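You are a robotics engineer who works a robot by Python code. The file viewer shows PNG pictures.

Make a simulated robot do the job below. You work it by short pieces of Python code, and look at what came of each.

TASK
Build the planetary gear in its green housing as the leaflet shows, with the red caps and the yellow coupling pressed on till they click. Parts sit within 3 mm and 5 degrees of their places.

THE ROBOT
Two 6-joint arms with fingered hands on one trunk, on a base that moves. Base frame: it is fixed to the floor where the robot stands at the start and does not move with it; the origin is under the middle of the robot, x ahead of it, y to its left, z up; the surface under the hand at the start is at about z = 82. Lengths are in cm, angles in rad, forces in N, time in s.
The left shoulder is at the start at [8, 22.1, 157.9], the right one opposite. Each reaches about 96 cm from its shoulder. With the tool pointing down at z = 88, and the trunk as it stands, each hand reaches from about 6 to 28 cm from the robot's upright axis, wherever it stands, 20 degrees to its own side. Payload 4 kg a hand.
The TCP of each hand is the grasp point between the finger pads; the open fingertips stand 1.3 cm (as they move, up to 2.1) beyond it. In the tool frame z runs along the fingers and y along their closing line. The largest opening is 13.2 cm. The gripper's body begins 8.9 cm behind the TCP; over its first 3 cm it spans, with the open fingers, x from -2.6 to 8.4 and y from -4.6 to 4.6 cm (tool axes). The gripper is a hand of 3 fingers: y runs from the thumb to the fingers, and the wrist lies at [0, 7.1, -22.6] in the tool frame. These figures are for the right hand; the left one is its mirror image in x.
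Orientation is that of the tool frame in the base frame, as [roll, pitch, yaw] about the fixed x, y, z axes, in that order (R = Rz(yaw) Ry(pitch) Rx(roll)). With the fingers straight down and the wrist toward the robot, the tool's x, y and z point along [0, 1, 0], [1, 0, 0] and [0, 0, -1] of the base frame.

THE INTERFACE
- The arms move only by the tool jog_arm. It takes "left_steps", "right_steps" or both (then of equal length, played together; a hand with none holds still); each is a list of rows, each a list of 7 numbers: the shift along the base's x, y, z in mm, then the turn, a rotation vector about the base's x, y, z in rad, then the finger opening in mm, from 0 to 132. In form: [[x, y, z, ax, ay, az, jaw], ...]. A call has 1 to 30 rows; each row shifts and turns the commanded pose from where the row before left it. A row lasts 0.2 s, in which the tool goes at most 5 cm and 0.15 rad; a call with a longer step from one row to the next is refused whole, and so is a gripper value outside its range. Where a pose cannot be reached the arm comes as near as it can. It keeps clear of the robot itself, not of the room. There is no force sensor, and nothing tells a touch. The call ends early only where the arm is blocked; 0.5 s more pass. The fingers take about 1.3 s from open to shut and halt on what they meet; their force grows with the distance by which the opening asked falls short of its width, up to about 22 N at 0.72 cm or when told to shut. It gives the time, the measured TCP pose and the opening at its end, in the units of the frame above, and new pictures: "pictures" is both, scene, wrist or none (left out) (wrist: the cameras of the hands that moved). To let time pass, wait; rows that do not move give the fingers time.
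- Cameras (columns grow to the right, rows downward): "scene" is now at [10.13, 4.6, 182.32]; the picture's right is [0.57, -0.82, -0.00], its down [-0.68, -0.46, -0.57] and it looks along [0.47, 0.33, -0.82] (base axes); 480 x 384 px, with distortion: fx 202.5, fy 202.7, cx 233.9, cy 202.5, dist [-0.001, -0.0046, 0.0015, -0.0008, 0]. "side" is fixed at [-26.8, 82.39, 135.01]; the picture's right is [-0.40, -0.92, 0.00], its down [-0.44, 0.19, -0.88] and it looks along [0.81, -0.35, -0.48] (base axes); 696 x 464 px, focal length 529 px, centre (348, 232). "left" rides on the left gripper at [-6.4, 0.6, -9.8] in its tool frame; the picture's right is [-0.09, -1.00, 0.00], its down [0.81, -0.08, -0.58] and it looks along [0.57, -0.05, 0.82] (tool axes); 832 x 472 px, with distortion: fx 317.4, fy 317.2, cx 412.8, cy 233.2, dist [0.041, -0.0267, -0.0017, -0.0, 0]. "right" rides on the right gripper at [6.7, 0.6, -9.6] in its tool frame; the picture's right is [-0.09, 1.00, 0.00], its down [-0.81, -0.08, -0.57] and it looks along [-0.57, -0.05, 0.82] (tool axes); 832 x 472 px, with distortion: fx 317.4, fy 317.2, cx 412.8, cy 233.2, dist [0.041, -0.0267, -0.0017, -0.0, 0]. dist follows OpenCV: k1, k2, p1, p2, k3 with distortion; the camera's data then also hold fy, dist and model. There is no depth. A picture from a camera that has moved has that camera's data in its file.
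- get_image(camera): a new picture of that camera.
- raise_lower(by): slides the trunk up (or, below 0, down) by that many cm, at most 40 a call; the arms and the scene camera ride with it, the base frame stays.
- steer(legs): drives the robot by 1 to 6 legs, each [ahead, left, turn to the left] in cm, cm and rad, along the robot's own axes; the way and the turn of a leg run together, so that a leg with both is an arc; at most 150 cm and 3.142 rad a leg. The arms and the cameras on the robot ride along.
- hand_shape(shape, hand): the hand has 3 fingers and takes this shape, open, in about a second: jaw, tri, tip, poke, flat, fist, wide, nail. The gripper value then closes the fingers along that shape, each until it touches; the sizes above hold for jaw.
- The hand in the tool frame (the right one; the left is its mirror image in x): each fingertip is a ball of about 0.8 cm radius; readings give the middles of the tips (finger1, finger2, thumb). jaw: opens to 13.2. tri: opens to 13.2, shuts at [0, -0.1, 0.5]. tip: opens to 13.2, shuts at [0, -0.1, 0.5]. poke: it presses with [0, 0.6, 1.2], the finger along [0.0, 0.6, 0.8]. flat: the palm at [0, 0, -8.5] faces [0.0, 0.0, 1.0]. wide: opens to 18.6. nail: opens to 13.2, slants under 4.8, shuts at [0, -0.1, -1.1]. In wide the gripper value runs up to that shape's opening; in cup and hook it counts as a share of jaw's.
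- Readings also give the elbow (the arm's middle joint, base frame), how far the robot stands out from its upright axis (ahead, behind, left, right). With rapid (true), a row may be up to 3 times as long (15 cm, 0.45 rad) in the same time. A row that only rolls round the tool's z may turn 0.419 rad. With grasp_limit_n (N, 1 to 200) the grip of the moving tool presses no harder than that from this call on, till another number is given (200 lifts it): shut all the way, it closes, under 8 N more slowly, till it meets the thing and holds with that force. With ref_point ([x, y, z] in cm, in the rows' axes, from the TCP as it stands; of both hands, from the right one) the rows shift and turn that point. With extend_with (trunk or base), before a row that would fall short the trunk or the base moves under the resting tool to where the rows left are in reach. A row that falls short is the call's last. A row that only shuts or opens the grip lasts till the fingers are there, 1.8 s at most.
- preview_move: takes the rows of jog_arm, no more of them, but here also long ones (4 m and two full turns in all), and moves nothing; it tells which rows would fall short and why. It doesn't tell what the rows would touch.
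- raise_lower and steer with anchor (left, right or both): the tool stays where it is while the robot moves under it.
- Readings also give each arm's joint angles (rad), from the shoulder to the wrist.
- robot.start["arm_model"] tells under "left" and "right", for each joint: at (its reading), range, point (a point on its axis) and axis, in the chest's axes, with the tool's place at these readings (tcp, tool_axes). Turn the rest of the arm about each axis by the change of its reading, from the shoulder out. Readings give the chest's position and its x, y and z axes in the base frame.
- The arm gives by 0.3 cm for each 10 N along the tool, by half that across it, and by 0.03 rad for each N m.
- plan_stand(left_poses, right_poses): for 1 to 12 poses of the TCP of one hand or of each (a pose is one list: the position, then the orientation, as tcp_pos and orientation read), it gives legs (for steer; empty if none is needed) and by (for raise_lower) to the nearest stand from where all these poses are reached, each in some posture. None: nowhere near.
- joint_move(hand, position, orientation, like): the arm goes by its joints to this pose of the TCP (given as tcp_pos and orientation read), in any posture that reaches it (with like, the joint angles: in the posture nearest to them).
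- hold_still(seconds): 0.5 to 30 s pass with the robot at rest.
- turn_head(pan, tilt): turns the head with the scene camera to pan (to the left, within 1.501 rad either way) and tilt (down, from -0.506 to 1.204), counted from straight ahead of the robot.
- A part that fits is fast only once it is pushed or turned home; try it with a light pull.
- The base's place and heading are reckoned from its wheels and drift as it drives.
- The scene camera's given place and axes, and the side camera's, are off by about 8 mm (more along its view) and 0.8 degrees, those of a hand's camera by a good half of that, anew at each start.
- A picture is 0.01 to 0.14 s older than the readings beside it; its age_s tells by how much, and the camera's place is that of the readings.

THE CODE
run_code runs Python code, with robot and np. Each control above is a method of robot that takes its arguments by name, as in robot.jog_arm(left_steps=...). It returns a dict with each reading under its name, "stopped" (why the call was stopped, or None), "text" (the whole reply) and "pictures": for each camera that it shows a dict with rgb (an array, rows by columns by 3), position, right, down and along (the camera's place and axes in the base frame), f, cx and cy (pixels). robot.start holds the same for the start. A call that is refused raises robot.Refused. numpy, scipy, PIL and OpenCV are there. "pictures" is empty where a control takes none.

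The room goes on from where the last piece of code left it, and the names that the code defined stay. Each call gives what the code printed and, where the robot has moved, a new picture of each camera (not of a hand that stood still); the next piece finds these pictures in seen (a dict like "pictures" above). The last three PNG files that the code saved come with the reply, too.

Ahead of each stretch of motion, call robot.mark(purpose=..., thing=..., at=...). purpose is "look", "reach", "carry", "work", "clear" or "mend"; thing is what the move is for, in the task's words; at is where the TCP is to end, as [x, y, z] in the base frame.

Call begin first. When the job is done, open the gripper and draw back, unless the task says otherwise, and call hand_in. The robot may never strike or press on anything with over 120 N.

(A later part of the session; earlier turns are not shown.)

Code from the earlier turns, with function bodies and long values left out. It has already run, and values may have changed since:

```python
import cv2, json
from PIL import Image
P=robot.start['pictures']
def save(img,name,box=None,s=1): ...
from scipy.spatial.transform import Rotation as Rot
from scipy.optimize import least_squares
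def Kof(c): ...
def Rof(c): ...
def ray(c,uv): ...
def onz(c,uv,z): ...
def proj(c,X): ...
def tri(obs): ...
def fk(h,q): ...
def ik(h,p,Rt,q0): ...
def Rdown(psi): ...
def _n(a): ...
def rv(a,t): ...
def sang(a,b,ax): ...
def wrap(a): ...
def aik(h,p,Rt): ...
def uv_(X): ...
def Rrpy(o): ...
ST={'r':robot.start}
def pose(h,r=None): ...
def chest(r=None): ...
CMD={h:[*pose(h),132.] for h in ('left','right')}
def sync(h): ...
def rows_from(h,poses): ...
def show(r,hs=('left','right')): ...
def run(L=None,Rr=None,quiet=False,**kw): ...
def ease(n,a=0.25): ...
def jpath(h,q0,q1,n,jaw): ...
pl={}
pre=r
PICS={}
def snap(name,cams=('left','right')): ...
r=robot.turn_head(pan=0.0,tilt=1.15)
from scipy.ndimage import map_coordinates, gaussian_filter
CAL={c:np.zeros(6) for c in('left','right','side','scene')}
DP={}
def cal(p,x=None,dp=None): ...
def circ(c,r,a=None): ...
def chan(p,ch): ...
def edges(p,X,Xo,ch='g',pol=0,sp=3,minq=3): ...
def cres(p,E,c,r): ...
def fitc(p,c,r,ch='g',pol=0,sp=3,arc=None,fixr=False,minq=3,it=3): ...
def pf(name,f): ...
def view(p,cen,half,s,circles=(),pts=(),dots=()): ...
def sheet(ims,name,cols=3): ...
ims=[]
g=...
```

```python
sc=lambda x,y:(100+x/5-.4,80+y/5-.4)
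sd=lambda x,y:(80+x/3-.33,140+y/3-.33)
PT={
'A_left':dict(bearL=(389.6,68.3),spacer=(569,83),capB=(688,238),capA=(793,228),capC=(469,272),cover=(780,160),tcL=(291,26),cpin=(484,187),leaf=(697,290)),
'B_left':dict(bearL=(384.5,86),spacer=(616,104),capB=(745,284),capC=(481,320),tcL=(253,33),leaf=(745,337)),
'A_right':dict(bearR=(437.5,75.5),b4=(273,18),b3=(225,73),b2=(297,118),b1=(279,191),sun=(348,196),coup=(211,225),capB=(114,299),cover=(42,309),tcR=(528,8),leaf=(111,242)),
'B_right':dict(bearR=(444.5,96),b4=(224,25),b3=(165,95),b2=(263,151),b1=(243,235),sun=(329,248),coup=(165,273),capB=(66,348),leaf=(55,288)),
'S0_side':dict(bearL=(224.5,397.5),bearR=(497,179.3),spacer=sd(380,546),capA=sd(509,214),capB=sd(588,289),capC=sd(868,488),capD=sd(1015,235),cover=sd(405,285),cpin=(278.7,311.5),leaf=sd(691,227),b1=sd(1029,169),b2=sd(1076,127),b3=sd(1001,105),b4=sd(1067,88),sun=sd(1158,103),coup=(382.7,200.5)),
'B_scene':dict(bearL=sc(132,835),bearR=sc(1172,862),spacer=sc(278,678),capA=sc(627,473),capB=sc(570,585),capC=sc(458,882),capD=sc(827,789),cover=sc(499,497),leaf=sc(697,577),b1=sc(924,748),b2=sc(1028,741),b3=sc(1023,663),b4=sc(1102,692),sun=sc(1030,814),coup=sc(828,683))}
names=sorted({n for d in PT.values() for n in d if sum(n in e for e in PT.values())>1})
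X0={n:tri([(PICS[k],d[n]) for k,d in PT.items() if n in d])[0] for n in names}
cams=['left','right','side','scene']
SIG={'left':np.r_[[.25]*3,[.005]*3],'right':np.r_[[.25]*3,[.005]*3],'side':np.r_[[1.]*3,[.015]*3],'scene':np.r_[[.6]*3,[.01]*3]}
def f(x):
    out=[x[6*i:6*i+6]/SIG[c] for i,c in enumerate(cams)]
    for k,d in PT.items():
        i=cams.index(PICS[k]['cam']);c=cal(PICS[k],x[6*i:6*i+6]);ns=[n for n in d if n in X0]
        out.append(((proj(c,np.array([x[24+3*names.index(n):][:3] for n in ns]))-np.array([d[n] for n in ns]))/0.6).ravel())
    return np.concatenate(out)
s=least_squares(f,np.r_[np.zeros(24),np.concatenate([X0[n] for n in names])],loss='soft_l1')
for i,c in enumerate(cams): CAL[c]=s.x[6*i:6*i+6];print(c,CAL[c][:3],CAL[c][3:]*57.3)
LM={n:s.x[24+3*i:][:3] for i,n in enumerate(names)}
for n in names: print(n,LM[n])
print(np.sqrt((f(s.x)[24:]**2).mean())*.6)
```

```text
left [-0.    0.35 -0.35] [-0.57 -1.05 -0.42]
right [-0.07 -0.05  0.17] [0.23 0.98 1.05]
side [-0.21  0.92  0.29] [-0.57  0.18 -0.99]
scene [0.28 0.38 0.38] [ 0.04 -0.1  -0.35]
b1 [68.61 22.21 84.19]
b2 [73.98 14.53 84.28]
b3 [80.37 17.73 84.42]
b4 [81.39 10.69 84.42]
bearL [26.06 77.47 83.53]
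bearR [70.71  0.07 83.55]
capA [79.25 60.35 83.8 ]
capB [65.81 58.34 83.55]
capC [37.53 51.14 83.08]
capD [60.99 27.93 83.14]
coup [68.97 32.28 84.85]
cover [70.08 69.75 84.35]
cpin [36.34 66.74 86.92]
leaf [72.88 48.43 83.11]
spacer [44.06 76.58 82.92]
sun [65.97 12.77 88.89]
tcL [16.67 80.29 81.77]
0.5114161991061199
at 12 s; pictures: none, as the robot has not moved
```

```python
hp=['A_left','B_left','A_right','B_right'];N0=24+3*len(names)
def f2(x):
    out=[x[6*i:6*i+6]/SIG[c] for i,c in enumerate(cams)]
    X={n:x[24+3*i:][:3] for i,n in enumerate(names)}
    for k,d in PT.items():
        i=cams.index(PICS[k]['cam']);dp=x[N0+6*hp.index(k):][:6] if k in hp else None
        c=cal(PICS[k],x[6*i:6*i+6],dp);ns=[n for n in d if n in X0]
        out.append(((proj(c,np.array([X[n] for n in ns]))-np.array([d[n] for n in ns]))/0.6).ravel())
        if dp is not None: out.append(dp/np.r_[[.06]*3,[.002]*3])
    for g in (['capA','capB','capC','capD'],['b1','b2','b3','b4'],['bearL','bearR']):
        z=np.array([X[n][2] for n in g]);out.append((z-z.mean())/0.03)
    out.append([(X['bearL'][2]-1.5-X['tcL'][2])/.15])
    return np.concatenate(out)
s=least_squares(f2,np.r_[s.x[:N0],np.zeros(24)],loss='soft_l1')
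for i,c in enumerate(cams): CAL[c]=s.x[6*i:6*i+6];print(c,CAL[c][:3],CAL[c][3:]*57.3)
LM={n:s.x[24+3*i:][:3] for i,n in enumerate(names)}
for n in names: print(n,LM[n])
print(s.x[N0:].reshape(4,6))
def tipdots(p,rad=0.8):
    out=[]
    for t in p['tips']:
        X=p['tcp']+p['Rt']@t;d=_n(X-p['position']);e1=_n(np.cross(d,[0,0,1]));e2=np.cross(d,e1);a=np.linspace(0,6.283,40)
        out.append(proj(p,X+rad*(np.outer(np.cos(a),e1)+np.outer(np.sin(a),e2))))
    return out
ims=[]
for k in('B_left','B_right'):
    for c in (PICS[k],cal(k)): ims.append(view(c,(415,215),(150,85),2.6,dots=tipdots(c)))
sheet(ims,'a.png',2)
```

```text
left [ 0.02 -0.02 -0.05] [-0.19 -0.39  0.04]
right [ 0.03  0.04 -0.08] [0.2  0.07 0.13]
side [-0.43  0.58 -0.04] [ 0.   -0.11 -0.39]
scene [0.22 0.56 0.57] [ 0.31 -0.18 -0.42]
b1 [68.26 21.94 83.57]
b2 [73.7  14.2  83.57]
b3 [80.26 17.45 83.58]
b4 [81.31 10.29 83.58]
bearL [25.66 77.37 82.98]
bearR [70.25 -0.61 82.98]
capA [79.25 60.18 82.55]
capB [65.68 58.1  82.54]
capC [37.19 50.89 82.55]
capD [60.64 27.65 82.55]
coup [68.71 32.08 84.13]
cover [69.99 69.65 83.19]
cpin [36.05 66.63 86.29]
leaf [72.73 48.2  82.14]
spacer [43.75 76.48 82.13]
sun [65.53 12.53 88.42]
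tcL [16.26 80.21 81.49]
[[ 0.06  0.01 -0.01  0.   -0.    0.  ]
 [-0.06 -0.01  0.01 -0.    0.   -0.  ]
 [ 0.03  0.12  0.02  0.   -0.    0.  ]
 [-0.03 -0.14 -0.02 -0.    0.   -0.  ]]
at 12 s; pictures: a.png
```

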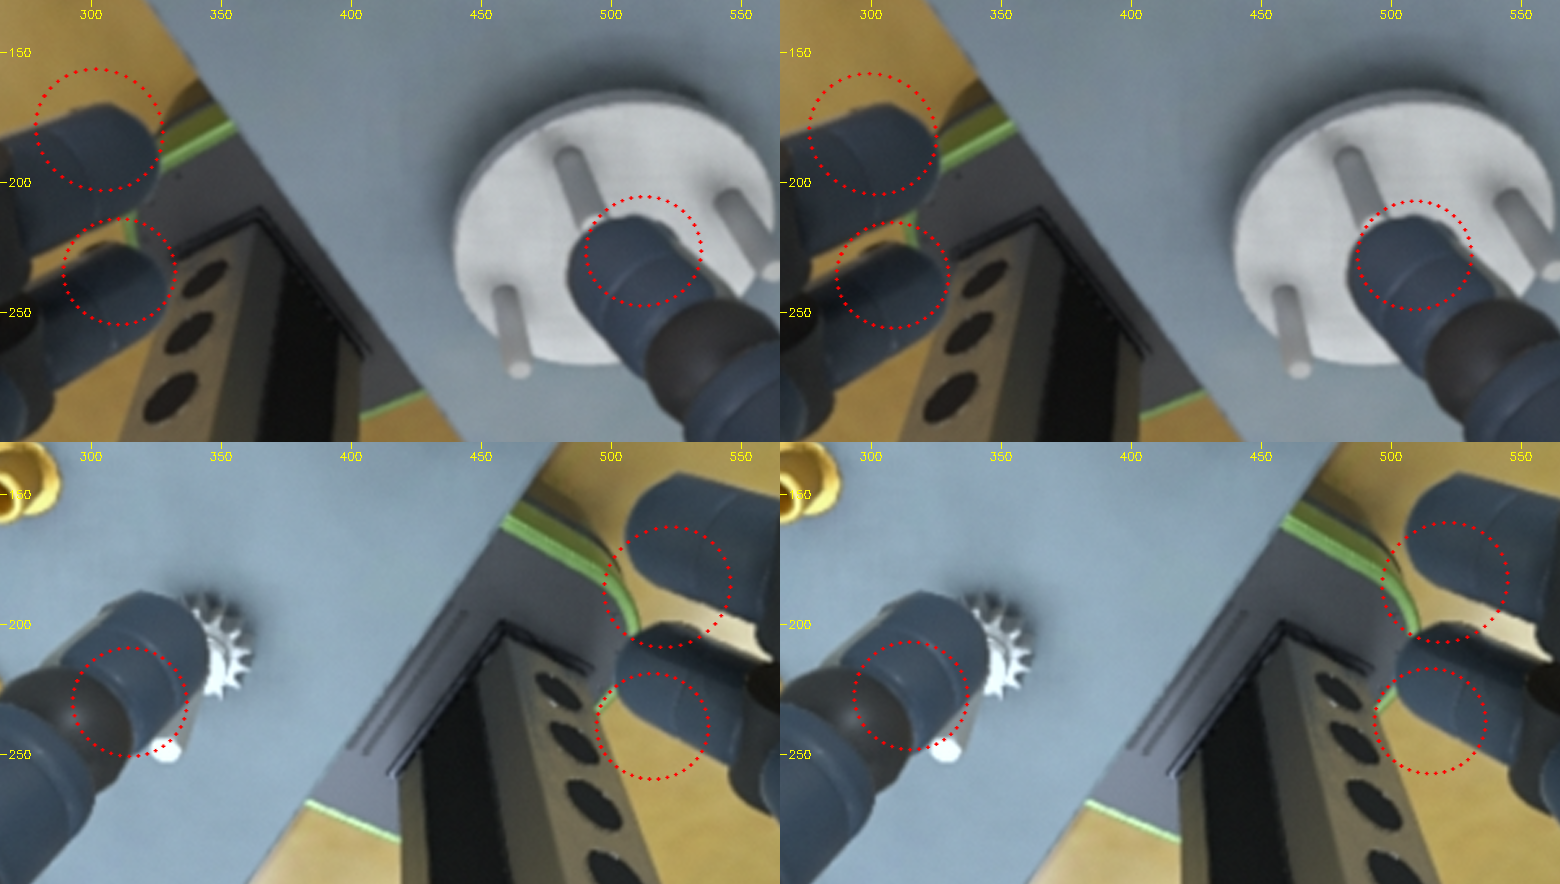

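```python
sheet([view('B_left',(305,215),(50,60),6),view('B_left',(515,235),(50,60),6),view('B_right',(525,190),(50,60),6),view('B_right',(315,215),(50,60),6)],'a.png',2)
for k in ('A_left','B_left','A_right','B_right'):
    print(k,PICS[k]['tcp'],PICS[k]['position'])
for r in (pre,ST['r']):
    c,C=chest(r)
    for h in('left','right'):
        p,R,_=fk(h,np.array(r[h+'_joint angles']));p2,R2=pose(h,r);print(h,c+C@p-p2,Rot.from_matrix(C@R@R2.T).as_rotvec()*57.3)
```

```text
A_left [ 27.61  75.93 107.8 ] [ 27.58  82.28 117.53]
B_left [27.64 75.75 98.9 ] [ 27.6   82.21 108.55]
A_right [ 70.44   2.18 108.19] [ 76.38  -1.   117.76]
B_right [70.51  2.07 99.19] [ 76.34  -0.94 108.86]
left [-0.3  -0.24  0.12] [ 0.06 -0.18 -0.01]
right [-0.29 -0.08  0.01] [ 0.11 -0.17  0.06]
left [-0.29 -0.29  0.18] [ 0.12 -0.22  0.1 ]
right [-0.3  -0.25  0.15] [ 0.17 -0.16 -0.17]
at 12 s; pictures: a.png
```

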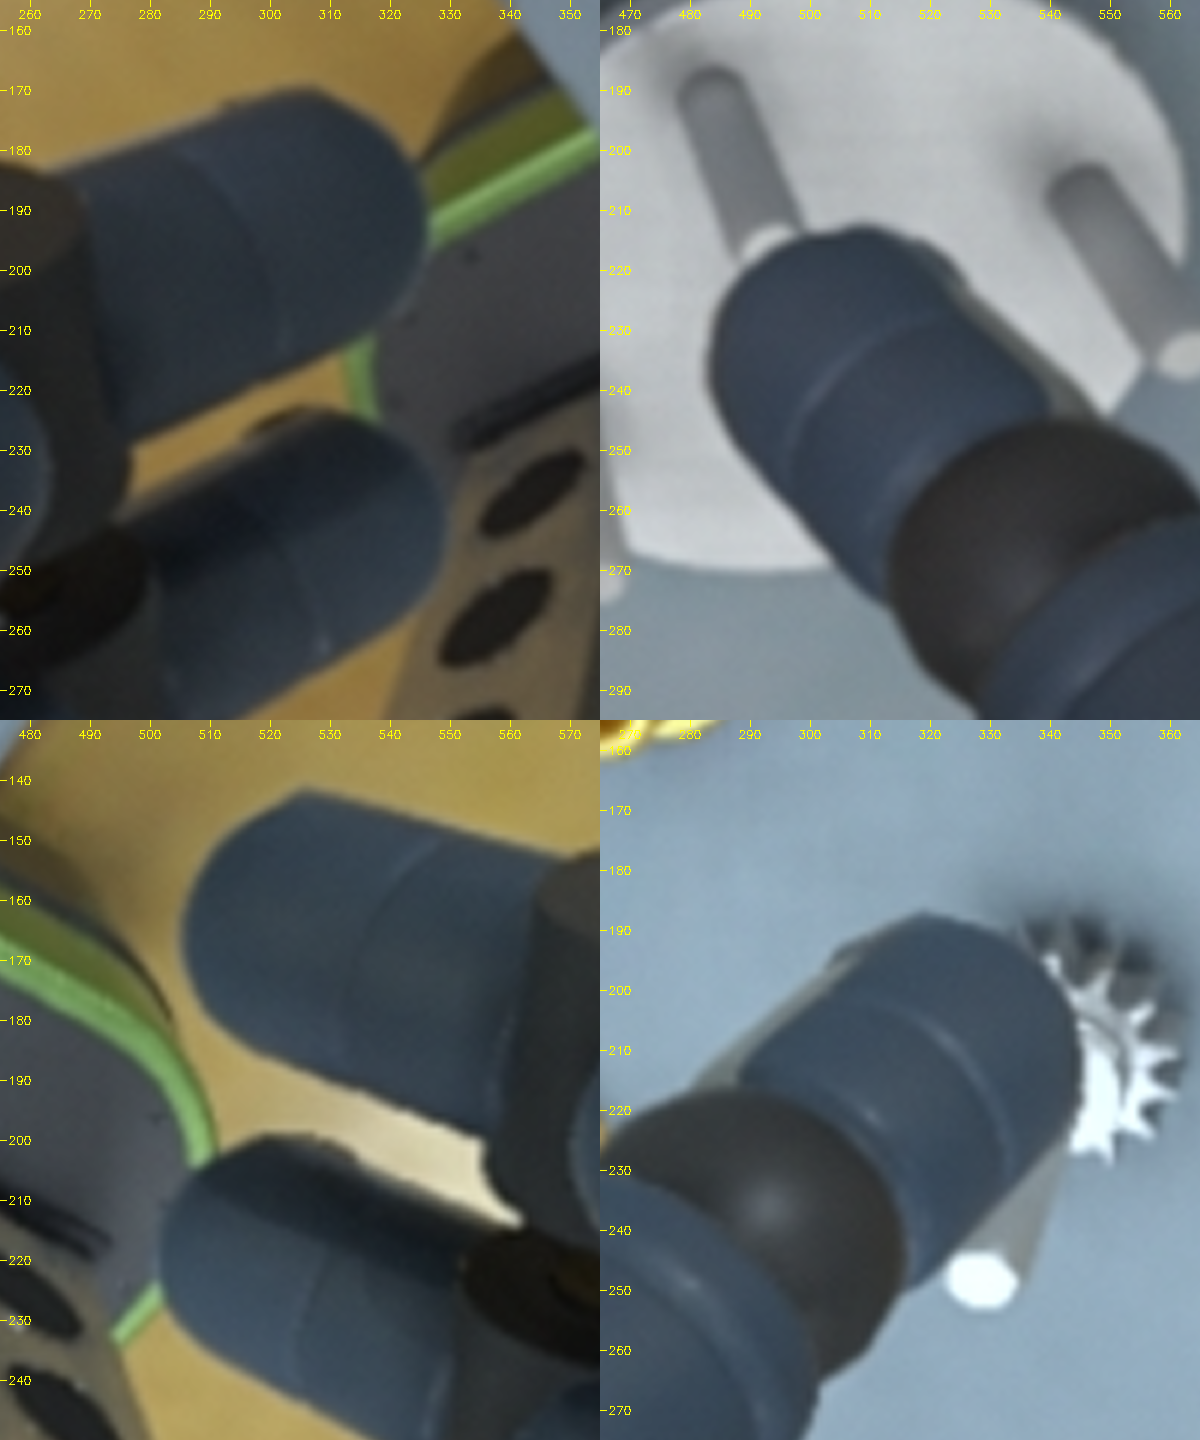

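```python
from scipy.sparse import lil_matrix
MOUNT={}
def mounts():
    for h in('left','right'):
        ps=[p for p in PICS.values() if p['cam']==h and 'tcp' in p]
        MOUNT[h]=(np.mean([p['Rt'].T@(p['position']-p['tcp']) for p in ps],0),Rot.from_matrix([Rof(p)@p['Rt'] for p in ps]).mean().as_matrix())
mounts()
def fused(p):
    t,Rm=MOUNT[p['cam']];Rc=Rm.T@Rof(p);Rt=Rot.from_matrix([Rc.T,p['Rt']]).mean().as_matrix()
    return (p['tcp']+p['position']-Rt@t)/2,Rt
def cal(p,x=None,dp=None,tp=None):
    if isinstance(p,str):
        if dp is None: dp=DP.get(p)
        p=PICS[p]
    x=CAL[p['cam']] if x is None else x
    q=dict(p)
    if p['cam'] in MOUNT:
        if 'fz' not in p: p['fz']=fused(p)
        tcp,Rt=tp or p['fz']
        if dp is not None: tcp=tcp+dp[:3];Rt=cv2.Rodrigues(dp[3:].copy())[0]@Rt
        t,Rm=MOUNT[p['cam']];pos=tcp+Rt@t;R=Rm@Rt.T;q['tcp']=tcp;q['Rt']=Rt
    else: pos=p['position'];R=Rof(p)
    q['position']=pos+R.T@x[:3];q['right'],q['down'],q['along']=cv2.Rodrigues(x[3:].copy())[0]@R
    return q
OBS=[(k,n,np.array(uv,float),0.7) for k,d in PT.items() for n,uv in d.items() if n in LM]
TOBS=[('B_left',(-1.2,3.8,.5),(303,192),2.5),('B_left',(1.2,3.8,.5),(308,245),2.5),('B_left',(0,-3.9,.4),(506,235),2.5),
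      ('B_right',(1.2,3.8,.5),(528,164),2.5),('B_right',(-1.2,3.8,.5),(523,220),2.5),('B_right',(0,-3.9,.4),(322,209),2.5)]
SAMEZ=[['capA','capB','capC','capD'],['b1','b2','b3','b4'],['bearL','bearR']]
EXTRA=[lambda X:[(X['bearL'][2]-1.5-X['tcL'][2])/.15]]
SIG['left']=SIG['right']=np.r_[[.35]*3,[.007]*3]
def addobs(k,n,f,sig=0.25):
    global OBS
    OBS=[o for o in OBS if not(o[0]==k and o[1]==n)]
    OBS.append((k,n,proj(cal(k),f['c']) if isinstance(f,dict) else np.array(f,float),sig))
    if n not in LM and isinstance(f,dict): LM[n]=f['c'].copy()
def bundle(verb=True):
    ns=sorted({o[1] for o in OBS});ks=sorted({o[0] for o in OBS});hp=[k for k in ks if PICS[k]['cam'] in MOUNT]
    N0=24+3*len(ns);by={k:[o for o in OBS if o[0]==k] for k in ks}
    x0=np.r_[np.concatenate([CAL[c] for c in cams]),np.concatenate([LM[n] for n in ns]),np.concatenate([DP.get(k,np.zeros(6)) for k in hp])]
    pri=x0[24:N0].copy()
    def blk(k,x):
        i=cams.index(PICS[k]['cam']);dp=x[N0+6*hp.index(k):][:6] if k in hp else None
        c=cal(PICS[k],x[6*i:6*i+6],dp);o=by[k]
        r=[((proj(c,np.array([x[24+3*ns.index(a[1]):][:3] for a in o]))-np.array([a[2] for a in o]))/np.array([a[3] for a in o])[:,None]).ravel()]
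        for t in TOBS:
            if t[0]==k: r.append((proj(c,c['tcp']+c['Rt']@np.array(t[1]))-t[2])/t[3])
        if dp is not None: r.append(dp/np.r_[[.05]*3,[.0015]*3])
        return np.concatenate(r)
    def gen(x):
        X={n:x[24+3*i:][:3] for i,n in enumerate(ns)}
        out=[x[6*i:6*i+6]/SIG[c] for i,c in enumerate(cams)]+[(x[24:N0]-pri)/20]
        for g in SAMEZ:
            z=np.array([X[n][2] for n in g if n in X])
            if len(z)>1: out.append((z-z.mean())/0.02)
        for e in EXTRA: out.append(np.ravel(e(X)))
        return np.concatenate(out)
    F=lambda x:np.concatenate([gen(x)]+[blk(k,x) for k in ks])
    def J(x):
        Js=[]
        for fn,idx in [(gen,range(N0))]+[((lambda x,k=k:blk(k,x)),list(range(6*cams.index(PICS[k]['cam']),6*cams.index(PICS[k]['cam'])+6))+[24+3*ns.index(a[1])+j for a in by[k] for j in range(3)]+([N0+6*hp.index(k)+j for j in range(6)] if k in hp else [])) for k in ks]:
            r0=fn(x);B=np.zeros((len(r0),len(x)))
            for j in idx:
                y=x.copy();y[j]+=1e-5;B[:,j]=(fn(y)-r0)/1e-5
            Js.append(B)
        return np.vstack(Js)
    x=x0
    for it in range(7):
        r=F(x);w=1/np.sqrt(np.sqrt(1+(r/2)**2));A=J(x)*w[:,None];H=A.T@A;x=x-np.linalg.solve(H,A.T@(r*w))
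    sd_=np.sqrt(np.diag(np.linalg.inv(H)))
    for i,c in enumerate(cams):
        CAL[c]=x[6*i:6*i+6]
        if verb: print(c,CAL[c][:3],CAL[c][3:]*57.3,'+-',sd_[6*i:6*i+3],sd_[6*i+3:6*i+6]*57.3)
    global LSD
    LSD={}
    for i,n in enumerate(ns): LM[n]=x[24+3*i:][:3];LSD[n]=sd_[24+3*i:][:3]
    for i,k in enumerate(hp): DP[k]=x[N0+6*i:][:6]
    for o in OBS:
        e=proj(cal(o[0]),LM[o[1]])-o[2]
        if np.linalg.norm(e)>3.5*o[3]: print('  outlier',o[0],o[1],e)
    print('rms',np.sqrt((F(x)**2).mean()))
for k,n in (('A_left','bearL'),('B_left','bearL'),('A_right','bearR'),('B_right','bearR')):
    addobs(k,n,fitc(k,LM[n],1.27,'rb',-1,sp=3))
bundle()
for n in LM: print(n,LM[n],LSD[n])
for t in TOBS: c=cal(t[0]);print(proj(c,c['tcp']+c['Rt']@np.array(t[1]))-t[2])
```

```text
left [ 0.03 -0.43 -0.32] [-0.1  -0.45 -0.18] +- [0.08 0.08 0.15] [0.23 0.19 0.19]
right [-0.31  0.81  0.04] [0.01 0.16 0.07] +- [0.08 0.08 0.14] [0.26 0.19 0.23]
side [-1.03  0.63 -0.03] [-0.07 -0.22 -0.49] +- [0.39 0.41 0.36] [0.22 0.2  0.2 ]
scene [-0.07  0.45  0.68] [ 0.27 -0.06 -0.56] +- [0.49 0.49 0.29] [0.31 0.27 0.19]
rms 0.501331851370042
b1 [67.96 22.49 83.89] [0.15 0.13 0.18]
b2 [73.39 14.79 83.89] [0.13 0.11 0.18]
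b3 [79.95 18.04 83.89] [0.14 0.13 0.18]
b4 [81.   10.88 83.89] [0.14 0.11 0.18]
bearL [25.72 77.79 83.25] [0.1  0.12 0.19]
bearR [69.85  0.02 83.25] [0.13 0.09 0.19]
capA [79.08 60.55 82.83] [0.29 0.17 0.19]
capB [65.49 58.56 82.83] [0.21 0.14 0.19]
capC [37.12 51.48 82.83] [0.12 0.17 0.19]
capD [60.43 28.22 82.83] [0.27 0.22 0.19]
coup [68.44 32.63 84.44] [0.16 0.15 0.18]
cover [69.79 70.03 83.51] [0.25 0.15 0.22]
cpin [36.02 67.14 86.52] [0.13 0.16 0.25]
leaf [72.49 48.67 82.47] [0.19 0.15 0.19]
spacer [43.68 76.91 82.42] [0.17 0.13 0.28]
sun [65.2  13.16 88.71] [0.14 0.11 0.19]
tcL [16.45 80.68 81.75] [0.16 0.14 0.24]
[ 0.07 -1.09]
[ 1.3  -0.75]
[-0.72  0.34]
[ 1.06 -0.85]
[-1.22  0.69]
[-0.39  2.48]
at 12 s; pictures: none, as the robot has not moved
```

```python
cs,cc=cal('S0_side'),cal('B_scene')
Xr,e=tri([(cs,(360.5,223.3)),(cc,sc(660,722))]);print(Xr,e)
Xs,e=tri([(cs,(360.5,238.5)),(cc,sc(660,732))]);print(Xs,e)
f1=fitc('S0_side',Xr,7.0,'col',0,sp=2,arc=(-110,70));pf('ring side',f1)
f3=fitc('B_scene',Xr,7.0,'g',-1,sp=2);pf('ring scene',f3)
H0=Xr.copy()
sheet([view('S0_side',(361,238),55,7,[(Xr,7.0),(Xr,5.6),(np.r_[Xr[:2],Xs[2]],1.9),(np.r_[Xr[:2],82.4],8.5),(np.r_[Xr[:2],81.75],8.5),(np.r_[Xr[:2],82.4],6.0)]),view('B_scene',Xr,28,13.7,[(Xr,7.0),(Xr,5.6),(np.r_[Xr[:2],Xs[2]],1.9),(np.r_[Xr[:2],82.4],8.5)])],'a.png')
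```

```text
[57.19 43.49 86.34] [array([0.16, 0.07]), array([-0.04, -0.06])]
[57.24 43.53 82.92] [array([-0.25, -0.06]), array([0.04, 0.12])]
ring side [57.641, 43.339, 86.341] r 6.402 n 50 rms 0.34
ring scene [57.264, 43.662, 86.341] r 7.708 n 72 rms 0.12
at 12 s; pictures: a.png
```

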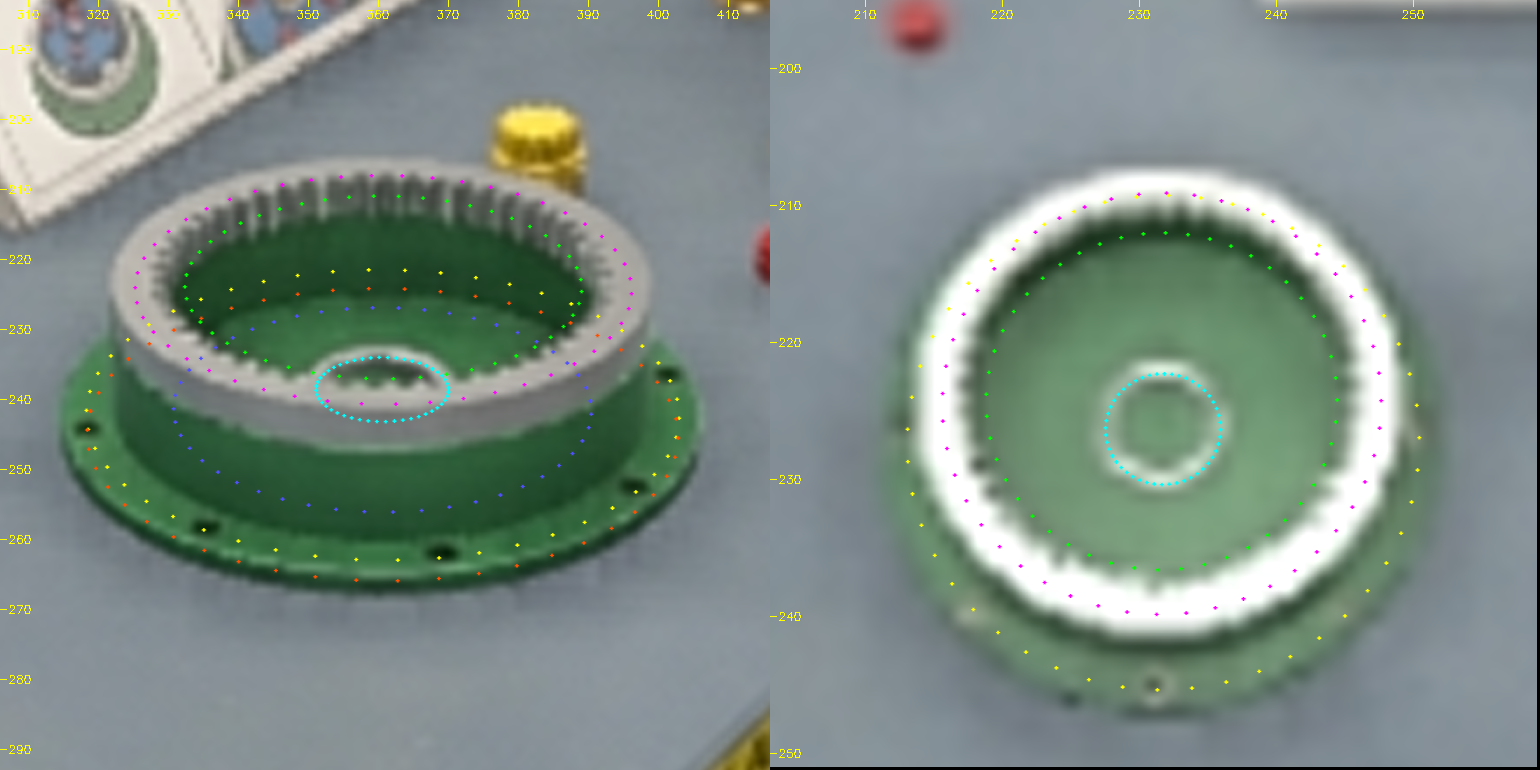

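```python
HEAD=0.547;SG={'left':1,'right':-1};ZT=81.75
def azof(h,R=None):
    R=CMD[h][1] if R is None else R
    return (np.degrees(SG[h]*(np.arctan2(R[1,1],R[0,1])-HEAD))+90)%360-90
def Rpsi(h,psi): return Rdown(HEAD+SG[h]*np.radians(psi))
def path(h,wps,v=3.8,w=0.125,rc=3.0,nmin=1,a=0.25):
    # wps: (xyz, psi or None, jaw or None); rounded corners, eased speed
    p0,R0,j0=CMD[h];ps0=azof(h);tilt=Rot.from_matrix(R0@Rpsi(h,ps0).T).as_rotvec()
    W=[np.r_[p0,ps0,j0]]
    for p,ps,j in wps: W.append(np.r_[p,W[-1][3] if ps is None else ps,W[-1][4] if j is None else j])
    D=[W[0]]
    for i in range(1,len(W)-1):
        l0=np.linalg.norm(W[i][:3]-W[i-1][:3])+1e-9;l1=np.linalg.norm(W[i+1][:3]-W[i][:3])+1e-9
        A=W[i]+(W[i-1]-W[i])*min(.5,rc/l0);B=W[i]+(W[i+1]-W[i])*min(.5,rc/l1)
        for t in np.linspace(0,1,12): D.append((1-t)**2*A+2*t*(1-t)*W[i]+t*t*B)
    D.append(W[-1]);D=np.array(D);d=np.diff(D,axis=0)
    cost=np.r_[0,np.cumsum(np.maximum(np.linalg.norm(d[:,:3],axis=1)/v,np.radians(abs(d[:,3]))/w)+1e-6)]
    n=max(nmin,int(np.ceil(cost[-1])))
    while np.diff(np.r_[0,ease(n,a)]).max()*cost[-1]>1.1: n+=1
    out=[]
    for s in ease(n,a):
        x=np.array([np.interp(s*cost[-1],cost,D[:,k]) for k in range(5)])
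        out.append((x[:3],Rot.from_rotvec(tilt*(1-s)).as_matrix()@Rpsi(h,x[3]),float(x[4])))
    return out
def margin(h,ps):
    c,C=chest();m=[]
    for p,R,j in ps:
        r=aik(h,C.T@(p-c),C.T@R);m.append(r[0][1] if r else -9)
    return min(m)
def go(h,wps,quiet=False,kw={},**k):
    ps=path(h,wps,**k);m=margin(h,ps);assert m>0.02,('margin',m)
    return run(**{'L' if h=='left' else 'Rr':ps},quiet=quiet,**kw)
def hold(h,n=1,jaw=None): return [(CMD[h][0].copy(),CMD[h][1].copy(),CMD[h][2] if jaw is None else jaw)]*n
def grip(h,jaw,lim=None,quiet=False):
    kw={} if lim is None else dict(grasp_limit_n=lim)
    r=run(**{'L' if h=='left' else 'Rr':hold(h,1,jaw)},quiet=quiet,**kw);print('  tips',r[h+'_fingertips']);return r
def over(h,X,z,psi,off=(0,0)):
    return np.r_[X[:2],z]-Rpsi(h,psi)@np.array([off[0],off[1],0])
robot.mark(purpose='reach',thing='bearing',at=list(over('right',LM['bearR'],83.3,148,(0,.12))))
go('right',[(over('right',LM['bearR'],92,148,(0,.12)),148,52),(over('right',LM['bearR'],86.3,148,(0,.12)),148,48)],v=3)
snap('C',['right'])
f=fitc('C_right',LM['bearR'],1.26,'rb',-1,sp=6);pf('bearR',f);print(LM['bearR'])
c=cal('C_right');print('in tool',c['Rt'].T@(f['c']-c['tcp']))
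sheet([view(c,(415,170),(170,130),4,[(f['c'],f['r']),(np.r_[f['c'][:2],ZT],1.5)],dots=tipdots(c))],'a.png')
```

```text
t 13.6 stopped None chest [26.83, 23.56, 148.96]
  right [69.9   0.1  86.36] err [-0.   -0.03  0.06] rot [ 0.41 -0.02 -0.04] w 4.85 q [1.162, -0.312, 0.0, 1.901, 0.698, -1.681, 1.473]
bearR [69.811, 0.101, 83.247] r 1.299 n 72 rms 0.08
[69.85  0.02 83.25]
in tool [-0.06  0.07  3.12]
at 14 s; pictures: scene, right, side, a.png
```

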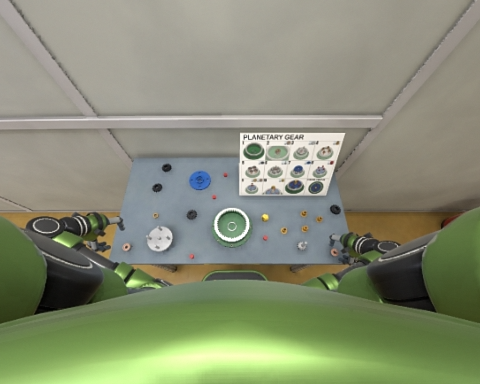

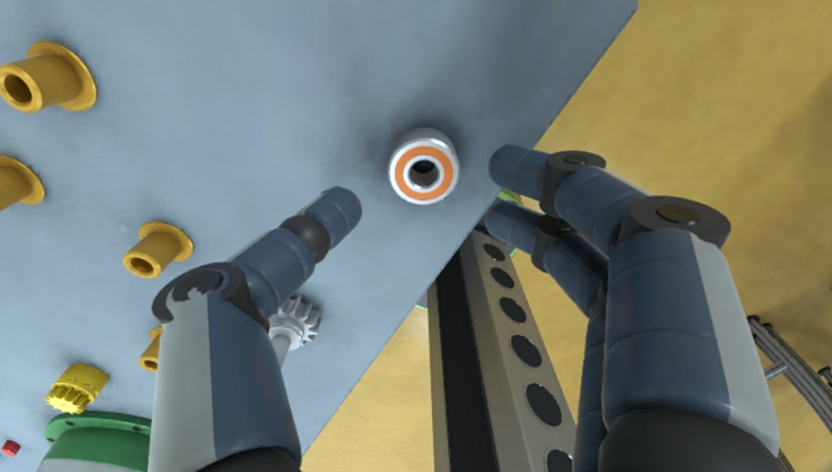

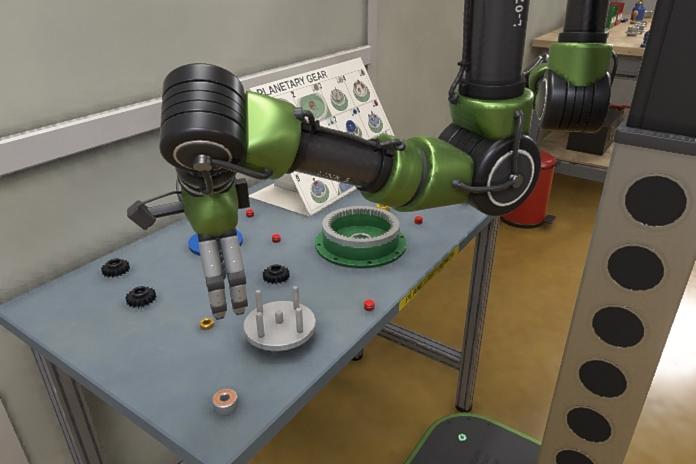

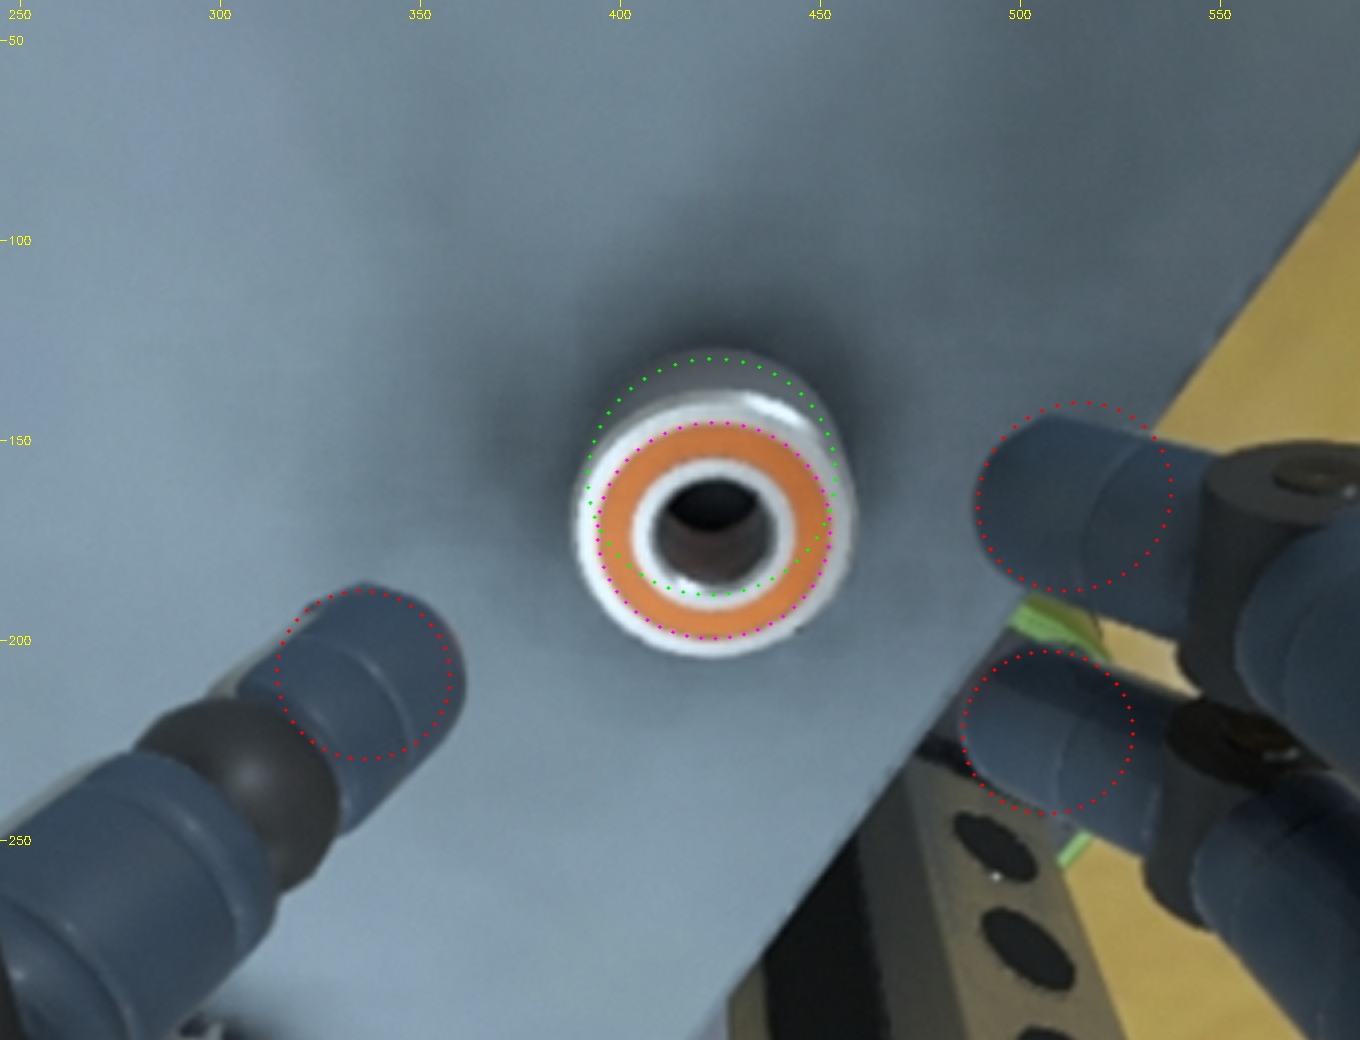

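```python
addobs('C_right','bearR',f)
ims=[]
for k in ('A_right','B_right','C_right'):
    print(k,fitc(k,LM['bearR'],1.28,'rb',-1,sp=3)['r'],fitc(k,LM['bearR'],0.88,'rb',1,sp=3)['r'])
    for n in ('b1','b2','b3','b4'):
        u=proj(cal(k),LM[n])
        if not(10<u[0]<820 and 10<u[1]<460) or (n=='b1' and k!='A_right'): continue
        g=fitc(k,LM[n],0.48,'g',1,sp=3);pf(k+n,g);addobs(k,n,g,0.4)
        ims.append(view(k,g['c'],40,4,[(g['c'],g['r']),(g['c'],.8),(np.r_[g['c'][:2],ZT+.2],1.35)]))
sheet(ims,'a.png',4)
bundle()
for n in ('bearR','b1','b2','b3','b4','tcL'): print(n,LM[n],LSD[n])
```

```text
A_right 1.279617396742684 0.9063193279357782
A_rightb1 [67.757, 22.616, 83.886] r 0.528 n 72 rms 0.13
A_rightb2 [73.322, 14.87, 83.887] r 0.561 n 72 rms 0.22
A_rightb3 [79.86, 18.079, 83.888] r 0.554 n 72 rms 0.31
A_rightb4 [80.963, 10.937, 83.887] r 0.569 n 72 rms 0.24
B_right 1.2804515086070853 0.912964272092116
B_rightb2 [73.365, 14.873, 83.887] r 0.584 n 63 rms 0.25
B_rightb3 [79.889, 18.04, 83.888] r 0.538 n 65 rms 0.29
B_rightb4 [80.976, 10.889, 83.887] r 0.545 n 55 rms 0.29
C_right 1.2985299572950852 0.9200679747159849
C_rightb2 [73.338, 15.011, 83.887] r 0.516 n 72 rms 0.26
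C_rightb4 [81.007, 11.043, 83.887] r 0.527 n 72 rms 0.21
left [ 0.03 -0.42 -0.34] [-0.09 -0.47 -0.22] +- [0.08 0.08 0.14] [0.23 0.18 0.18]
right [-0.29  0.8   0.06] [0.05 0.22 0.13] +- [0.07 0.07 0.13] [0.16 0.16 0.19]
side [-1.13  0.59  0.04] [-0.07 -0.26 -0.5 ] +- [0.37 0.4  0.36] [0.21 0.19 0.2 ]
scene [-0.09  0.41  0.67] [ 0.27 -0.05 -0.59] +- [0.49 0.49 0.29] [0.3  0.27 0.18]
rms 0.4447954191463444
bearR [69.86  0.06 83.36] [0.1  0.07 0.14]
b1 [67.84 22.6  83.96] [0.12 0.1  0.14]
b2 [73.33 14.88 83.96] [0.1  0.08 0.14]
b3 [79.85 18.06 83.96] [0.1  0.1  0.14]
b4 [80.94 10.93 83.96] [0.1  0.09 0.14]
tcL [16.5  80.7  81.86] [0.15 0.14 0.21]
at 14 s; pictures: a.png
```

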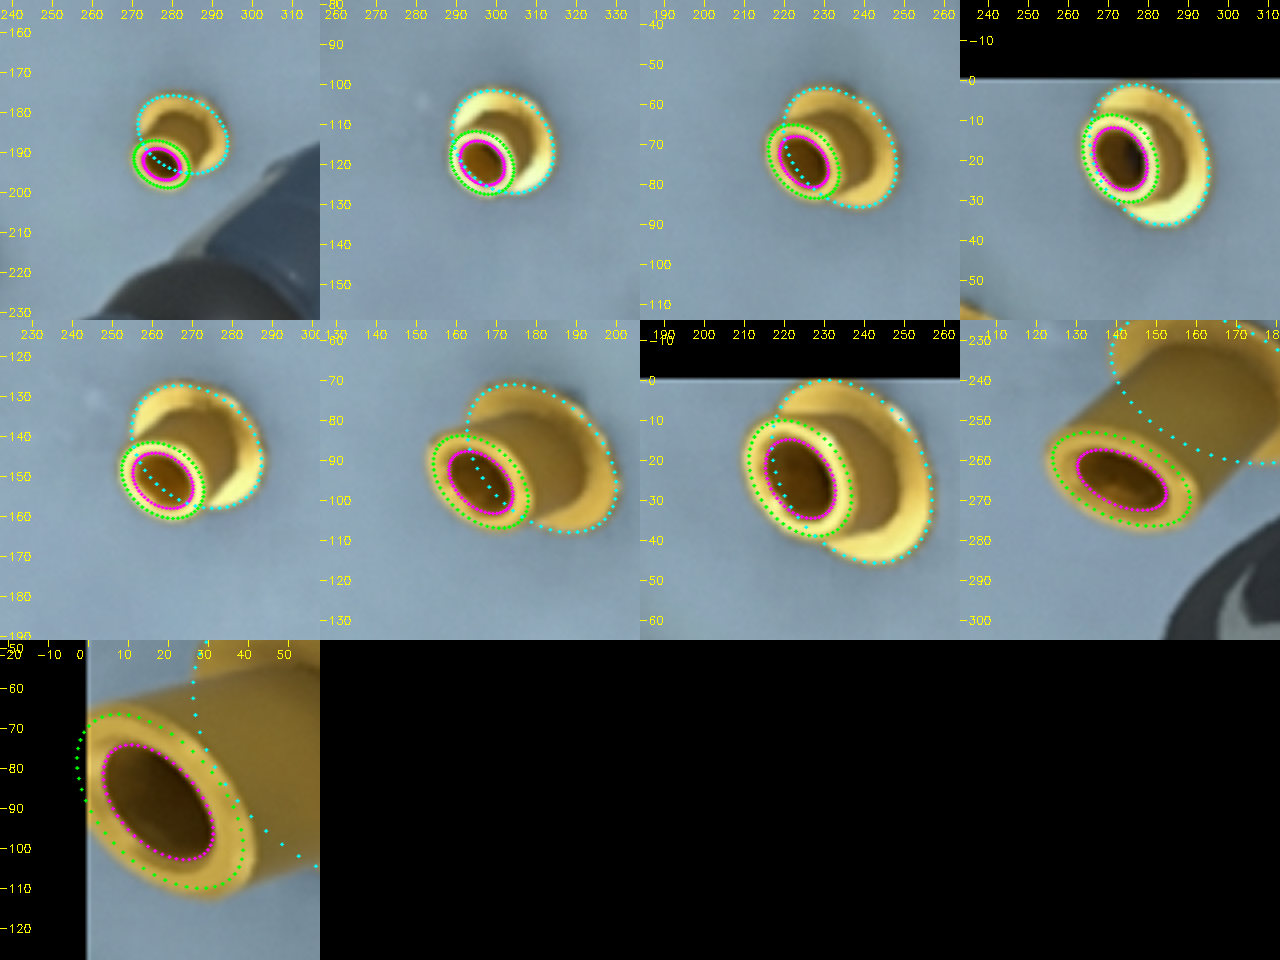

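```python
ZT=81.82
go('right',[(over('right',LM['bearR'],83.4,148,(0,.12)),148,44)],v=1.5)
grip('right',0,10)
snap('D',['right'])
c=cal('D_right')
f=fitc('D_right',LM['bearR'],1.28,'rb',-1,sp=8);pf('bearR',f);print('in tool',c['Rt'].T@(f['c']-c['tcp']),c['tcp'])
sheet([view(c,(415,190),(140,100),4,[(f['c'],f['r']),(np.r_[f['c'][:2],ZT+.1],1.6)],dots=tipdots(c))],'a.png')
```

```text
t 14.5 stopped None chest [26.8, 23.59, 148.96]
  right [69.88  0.21 83.53] err [-0.04  0.04  0.13] rot [ 0.26 -0.07 -0.04] w 4.45 q [1.157, -0.302, 0.0, 1.806, 0.695, -1.613, 1.422]
t 15.4 stopped None chest [26.82, 23.6, 148.96]
  right [69.89  0.24 83.55] err [-0.03  0.07  0.15] rot [ 0.36 -0.12 -0.04] w 2.8 q [1.159, -0.302, 0.0, 1.808, 0.696, -1.614, 1.422]
  tips [[1.17, 2.29, 0.49], [-1.25, 2.18, 0.46], [0.03, -2.28, 0.41]]
bearR [69.867, 0.074, 83.359] r 1.291 n 72 rms 0.08
in tool [-0.02  0.2   0.16] [69.98  0.24 83.52]
at 15 s; pictures: scene, right, side, a.png
```

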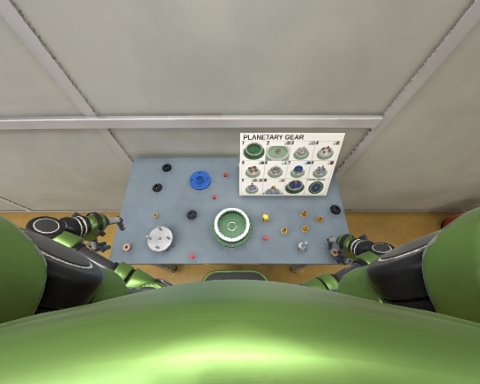

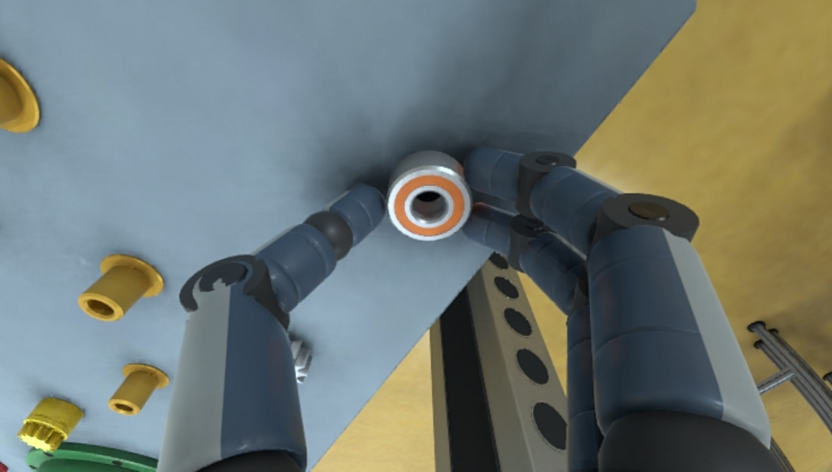

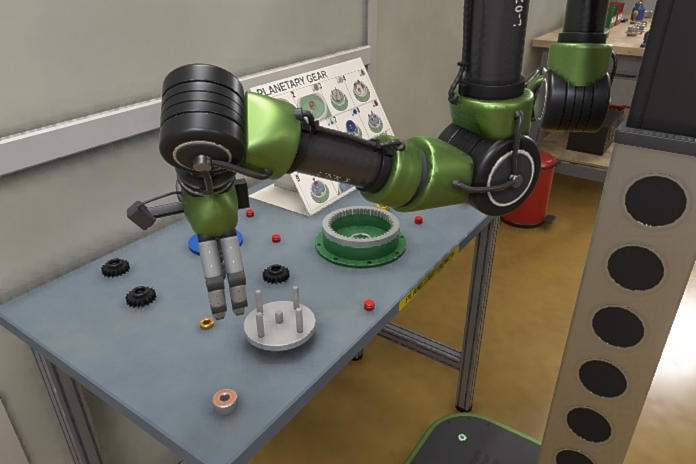

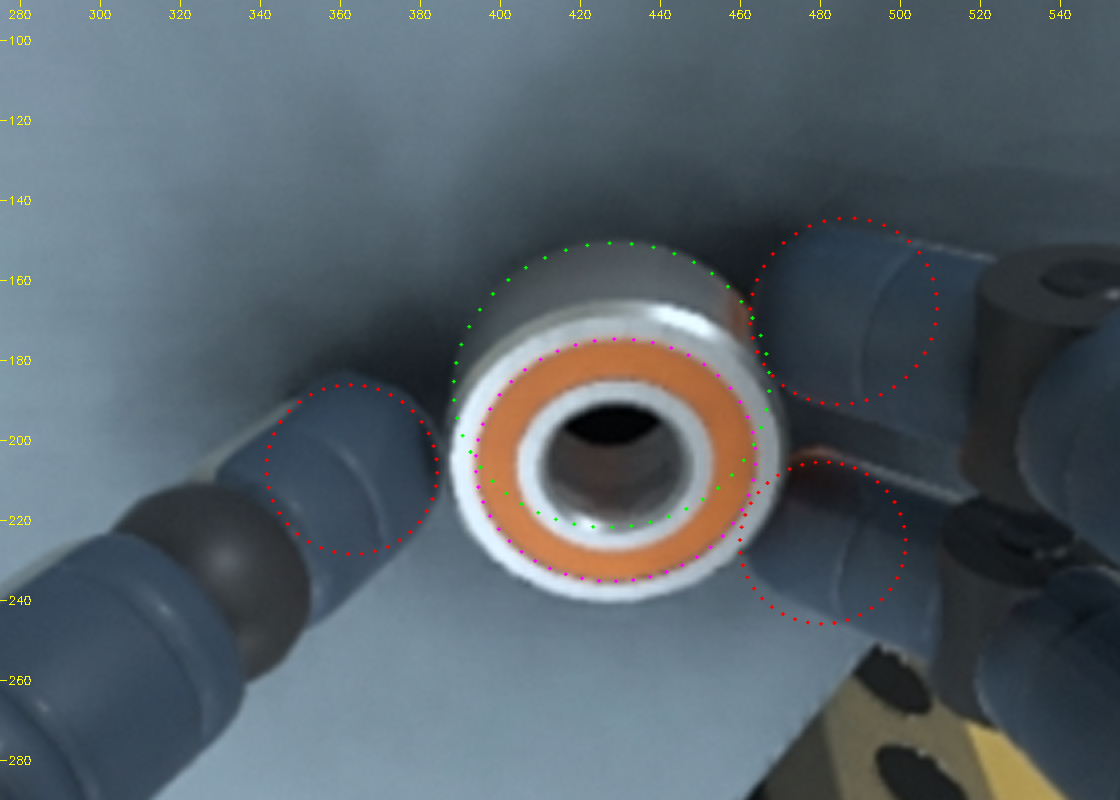

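```python
H=np.array([57.25,43.6,82.95]);off=np.array([-0.02,0.18])
robot.mark(purpose='carry',thing='bearing',at=list(over('right',H,84.2,100,off)))
p=CMD['right'][0]
go('right',[(np.r_[p[:2],95],None,None),(over('right',H,95,100,off),100,None),(over('right',H,92,100,off),100,None)],rc=5)
snap('E',['right','scene'])
c=cal('E_right')
sheet([view(c,(415,170),(200,160),3.4,[(H,2.1),(H,1.65),(np.r_[H[:2],86.25],7.7),(np.r_[H[:2],86.25],6.0)])],'a.png')
```

```text
t 17.2 stopped None chest [26.84, 23.56, 148.95]
  right [67.56  6.93 94.8 ] err [ 10.36 -36.84   2.8 ] rot [  0.15   0.12 -40.82] w 2.48 q [0.956, -0.429, 0.0, 2.231, 0.719, -1.792, 1.672]
at 17 s; pictures: scene, right, side, a.png
```

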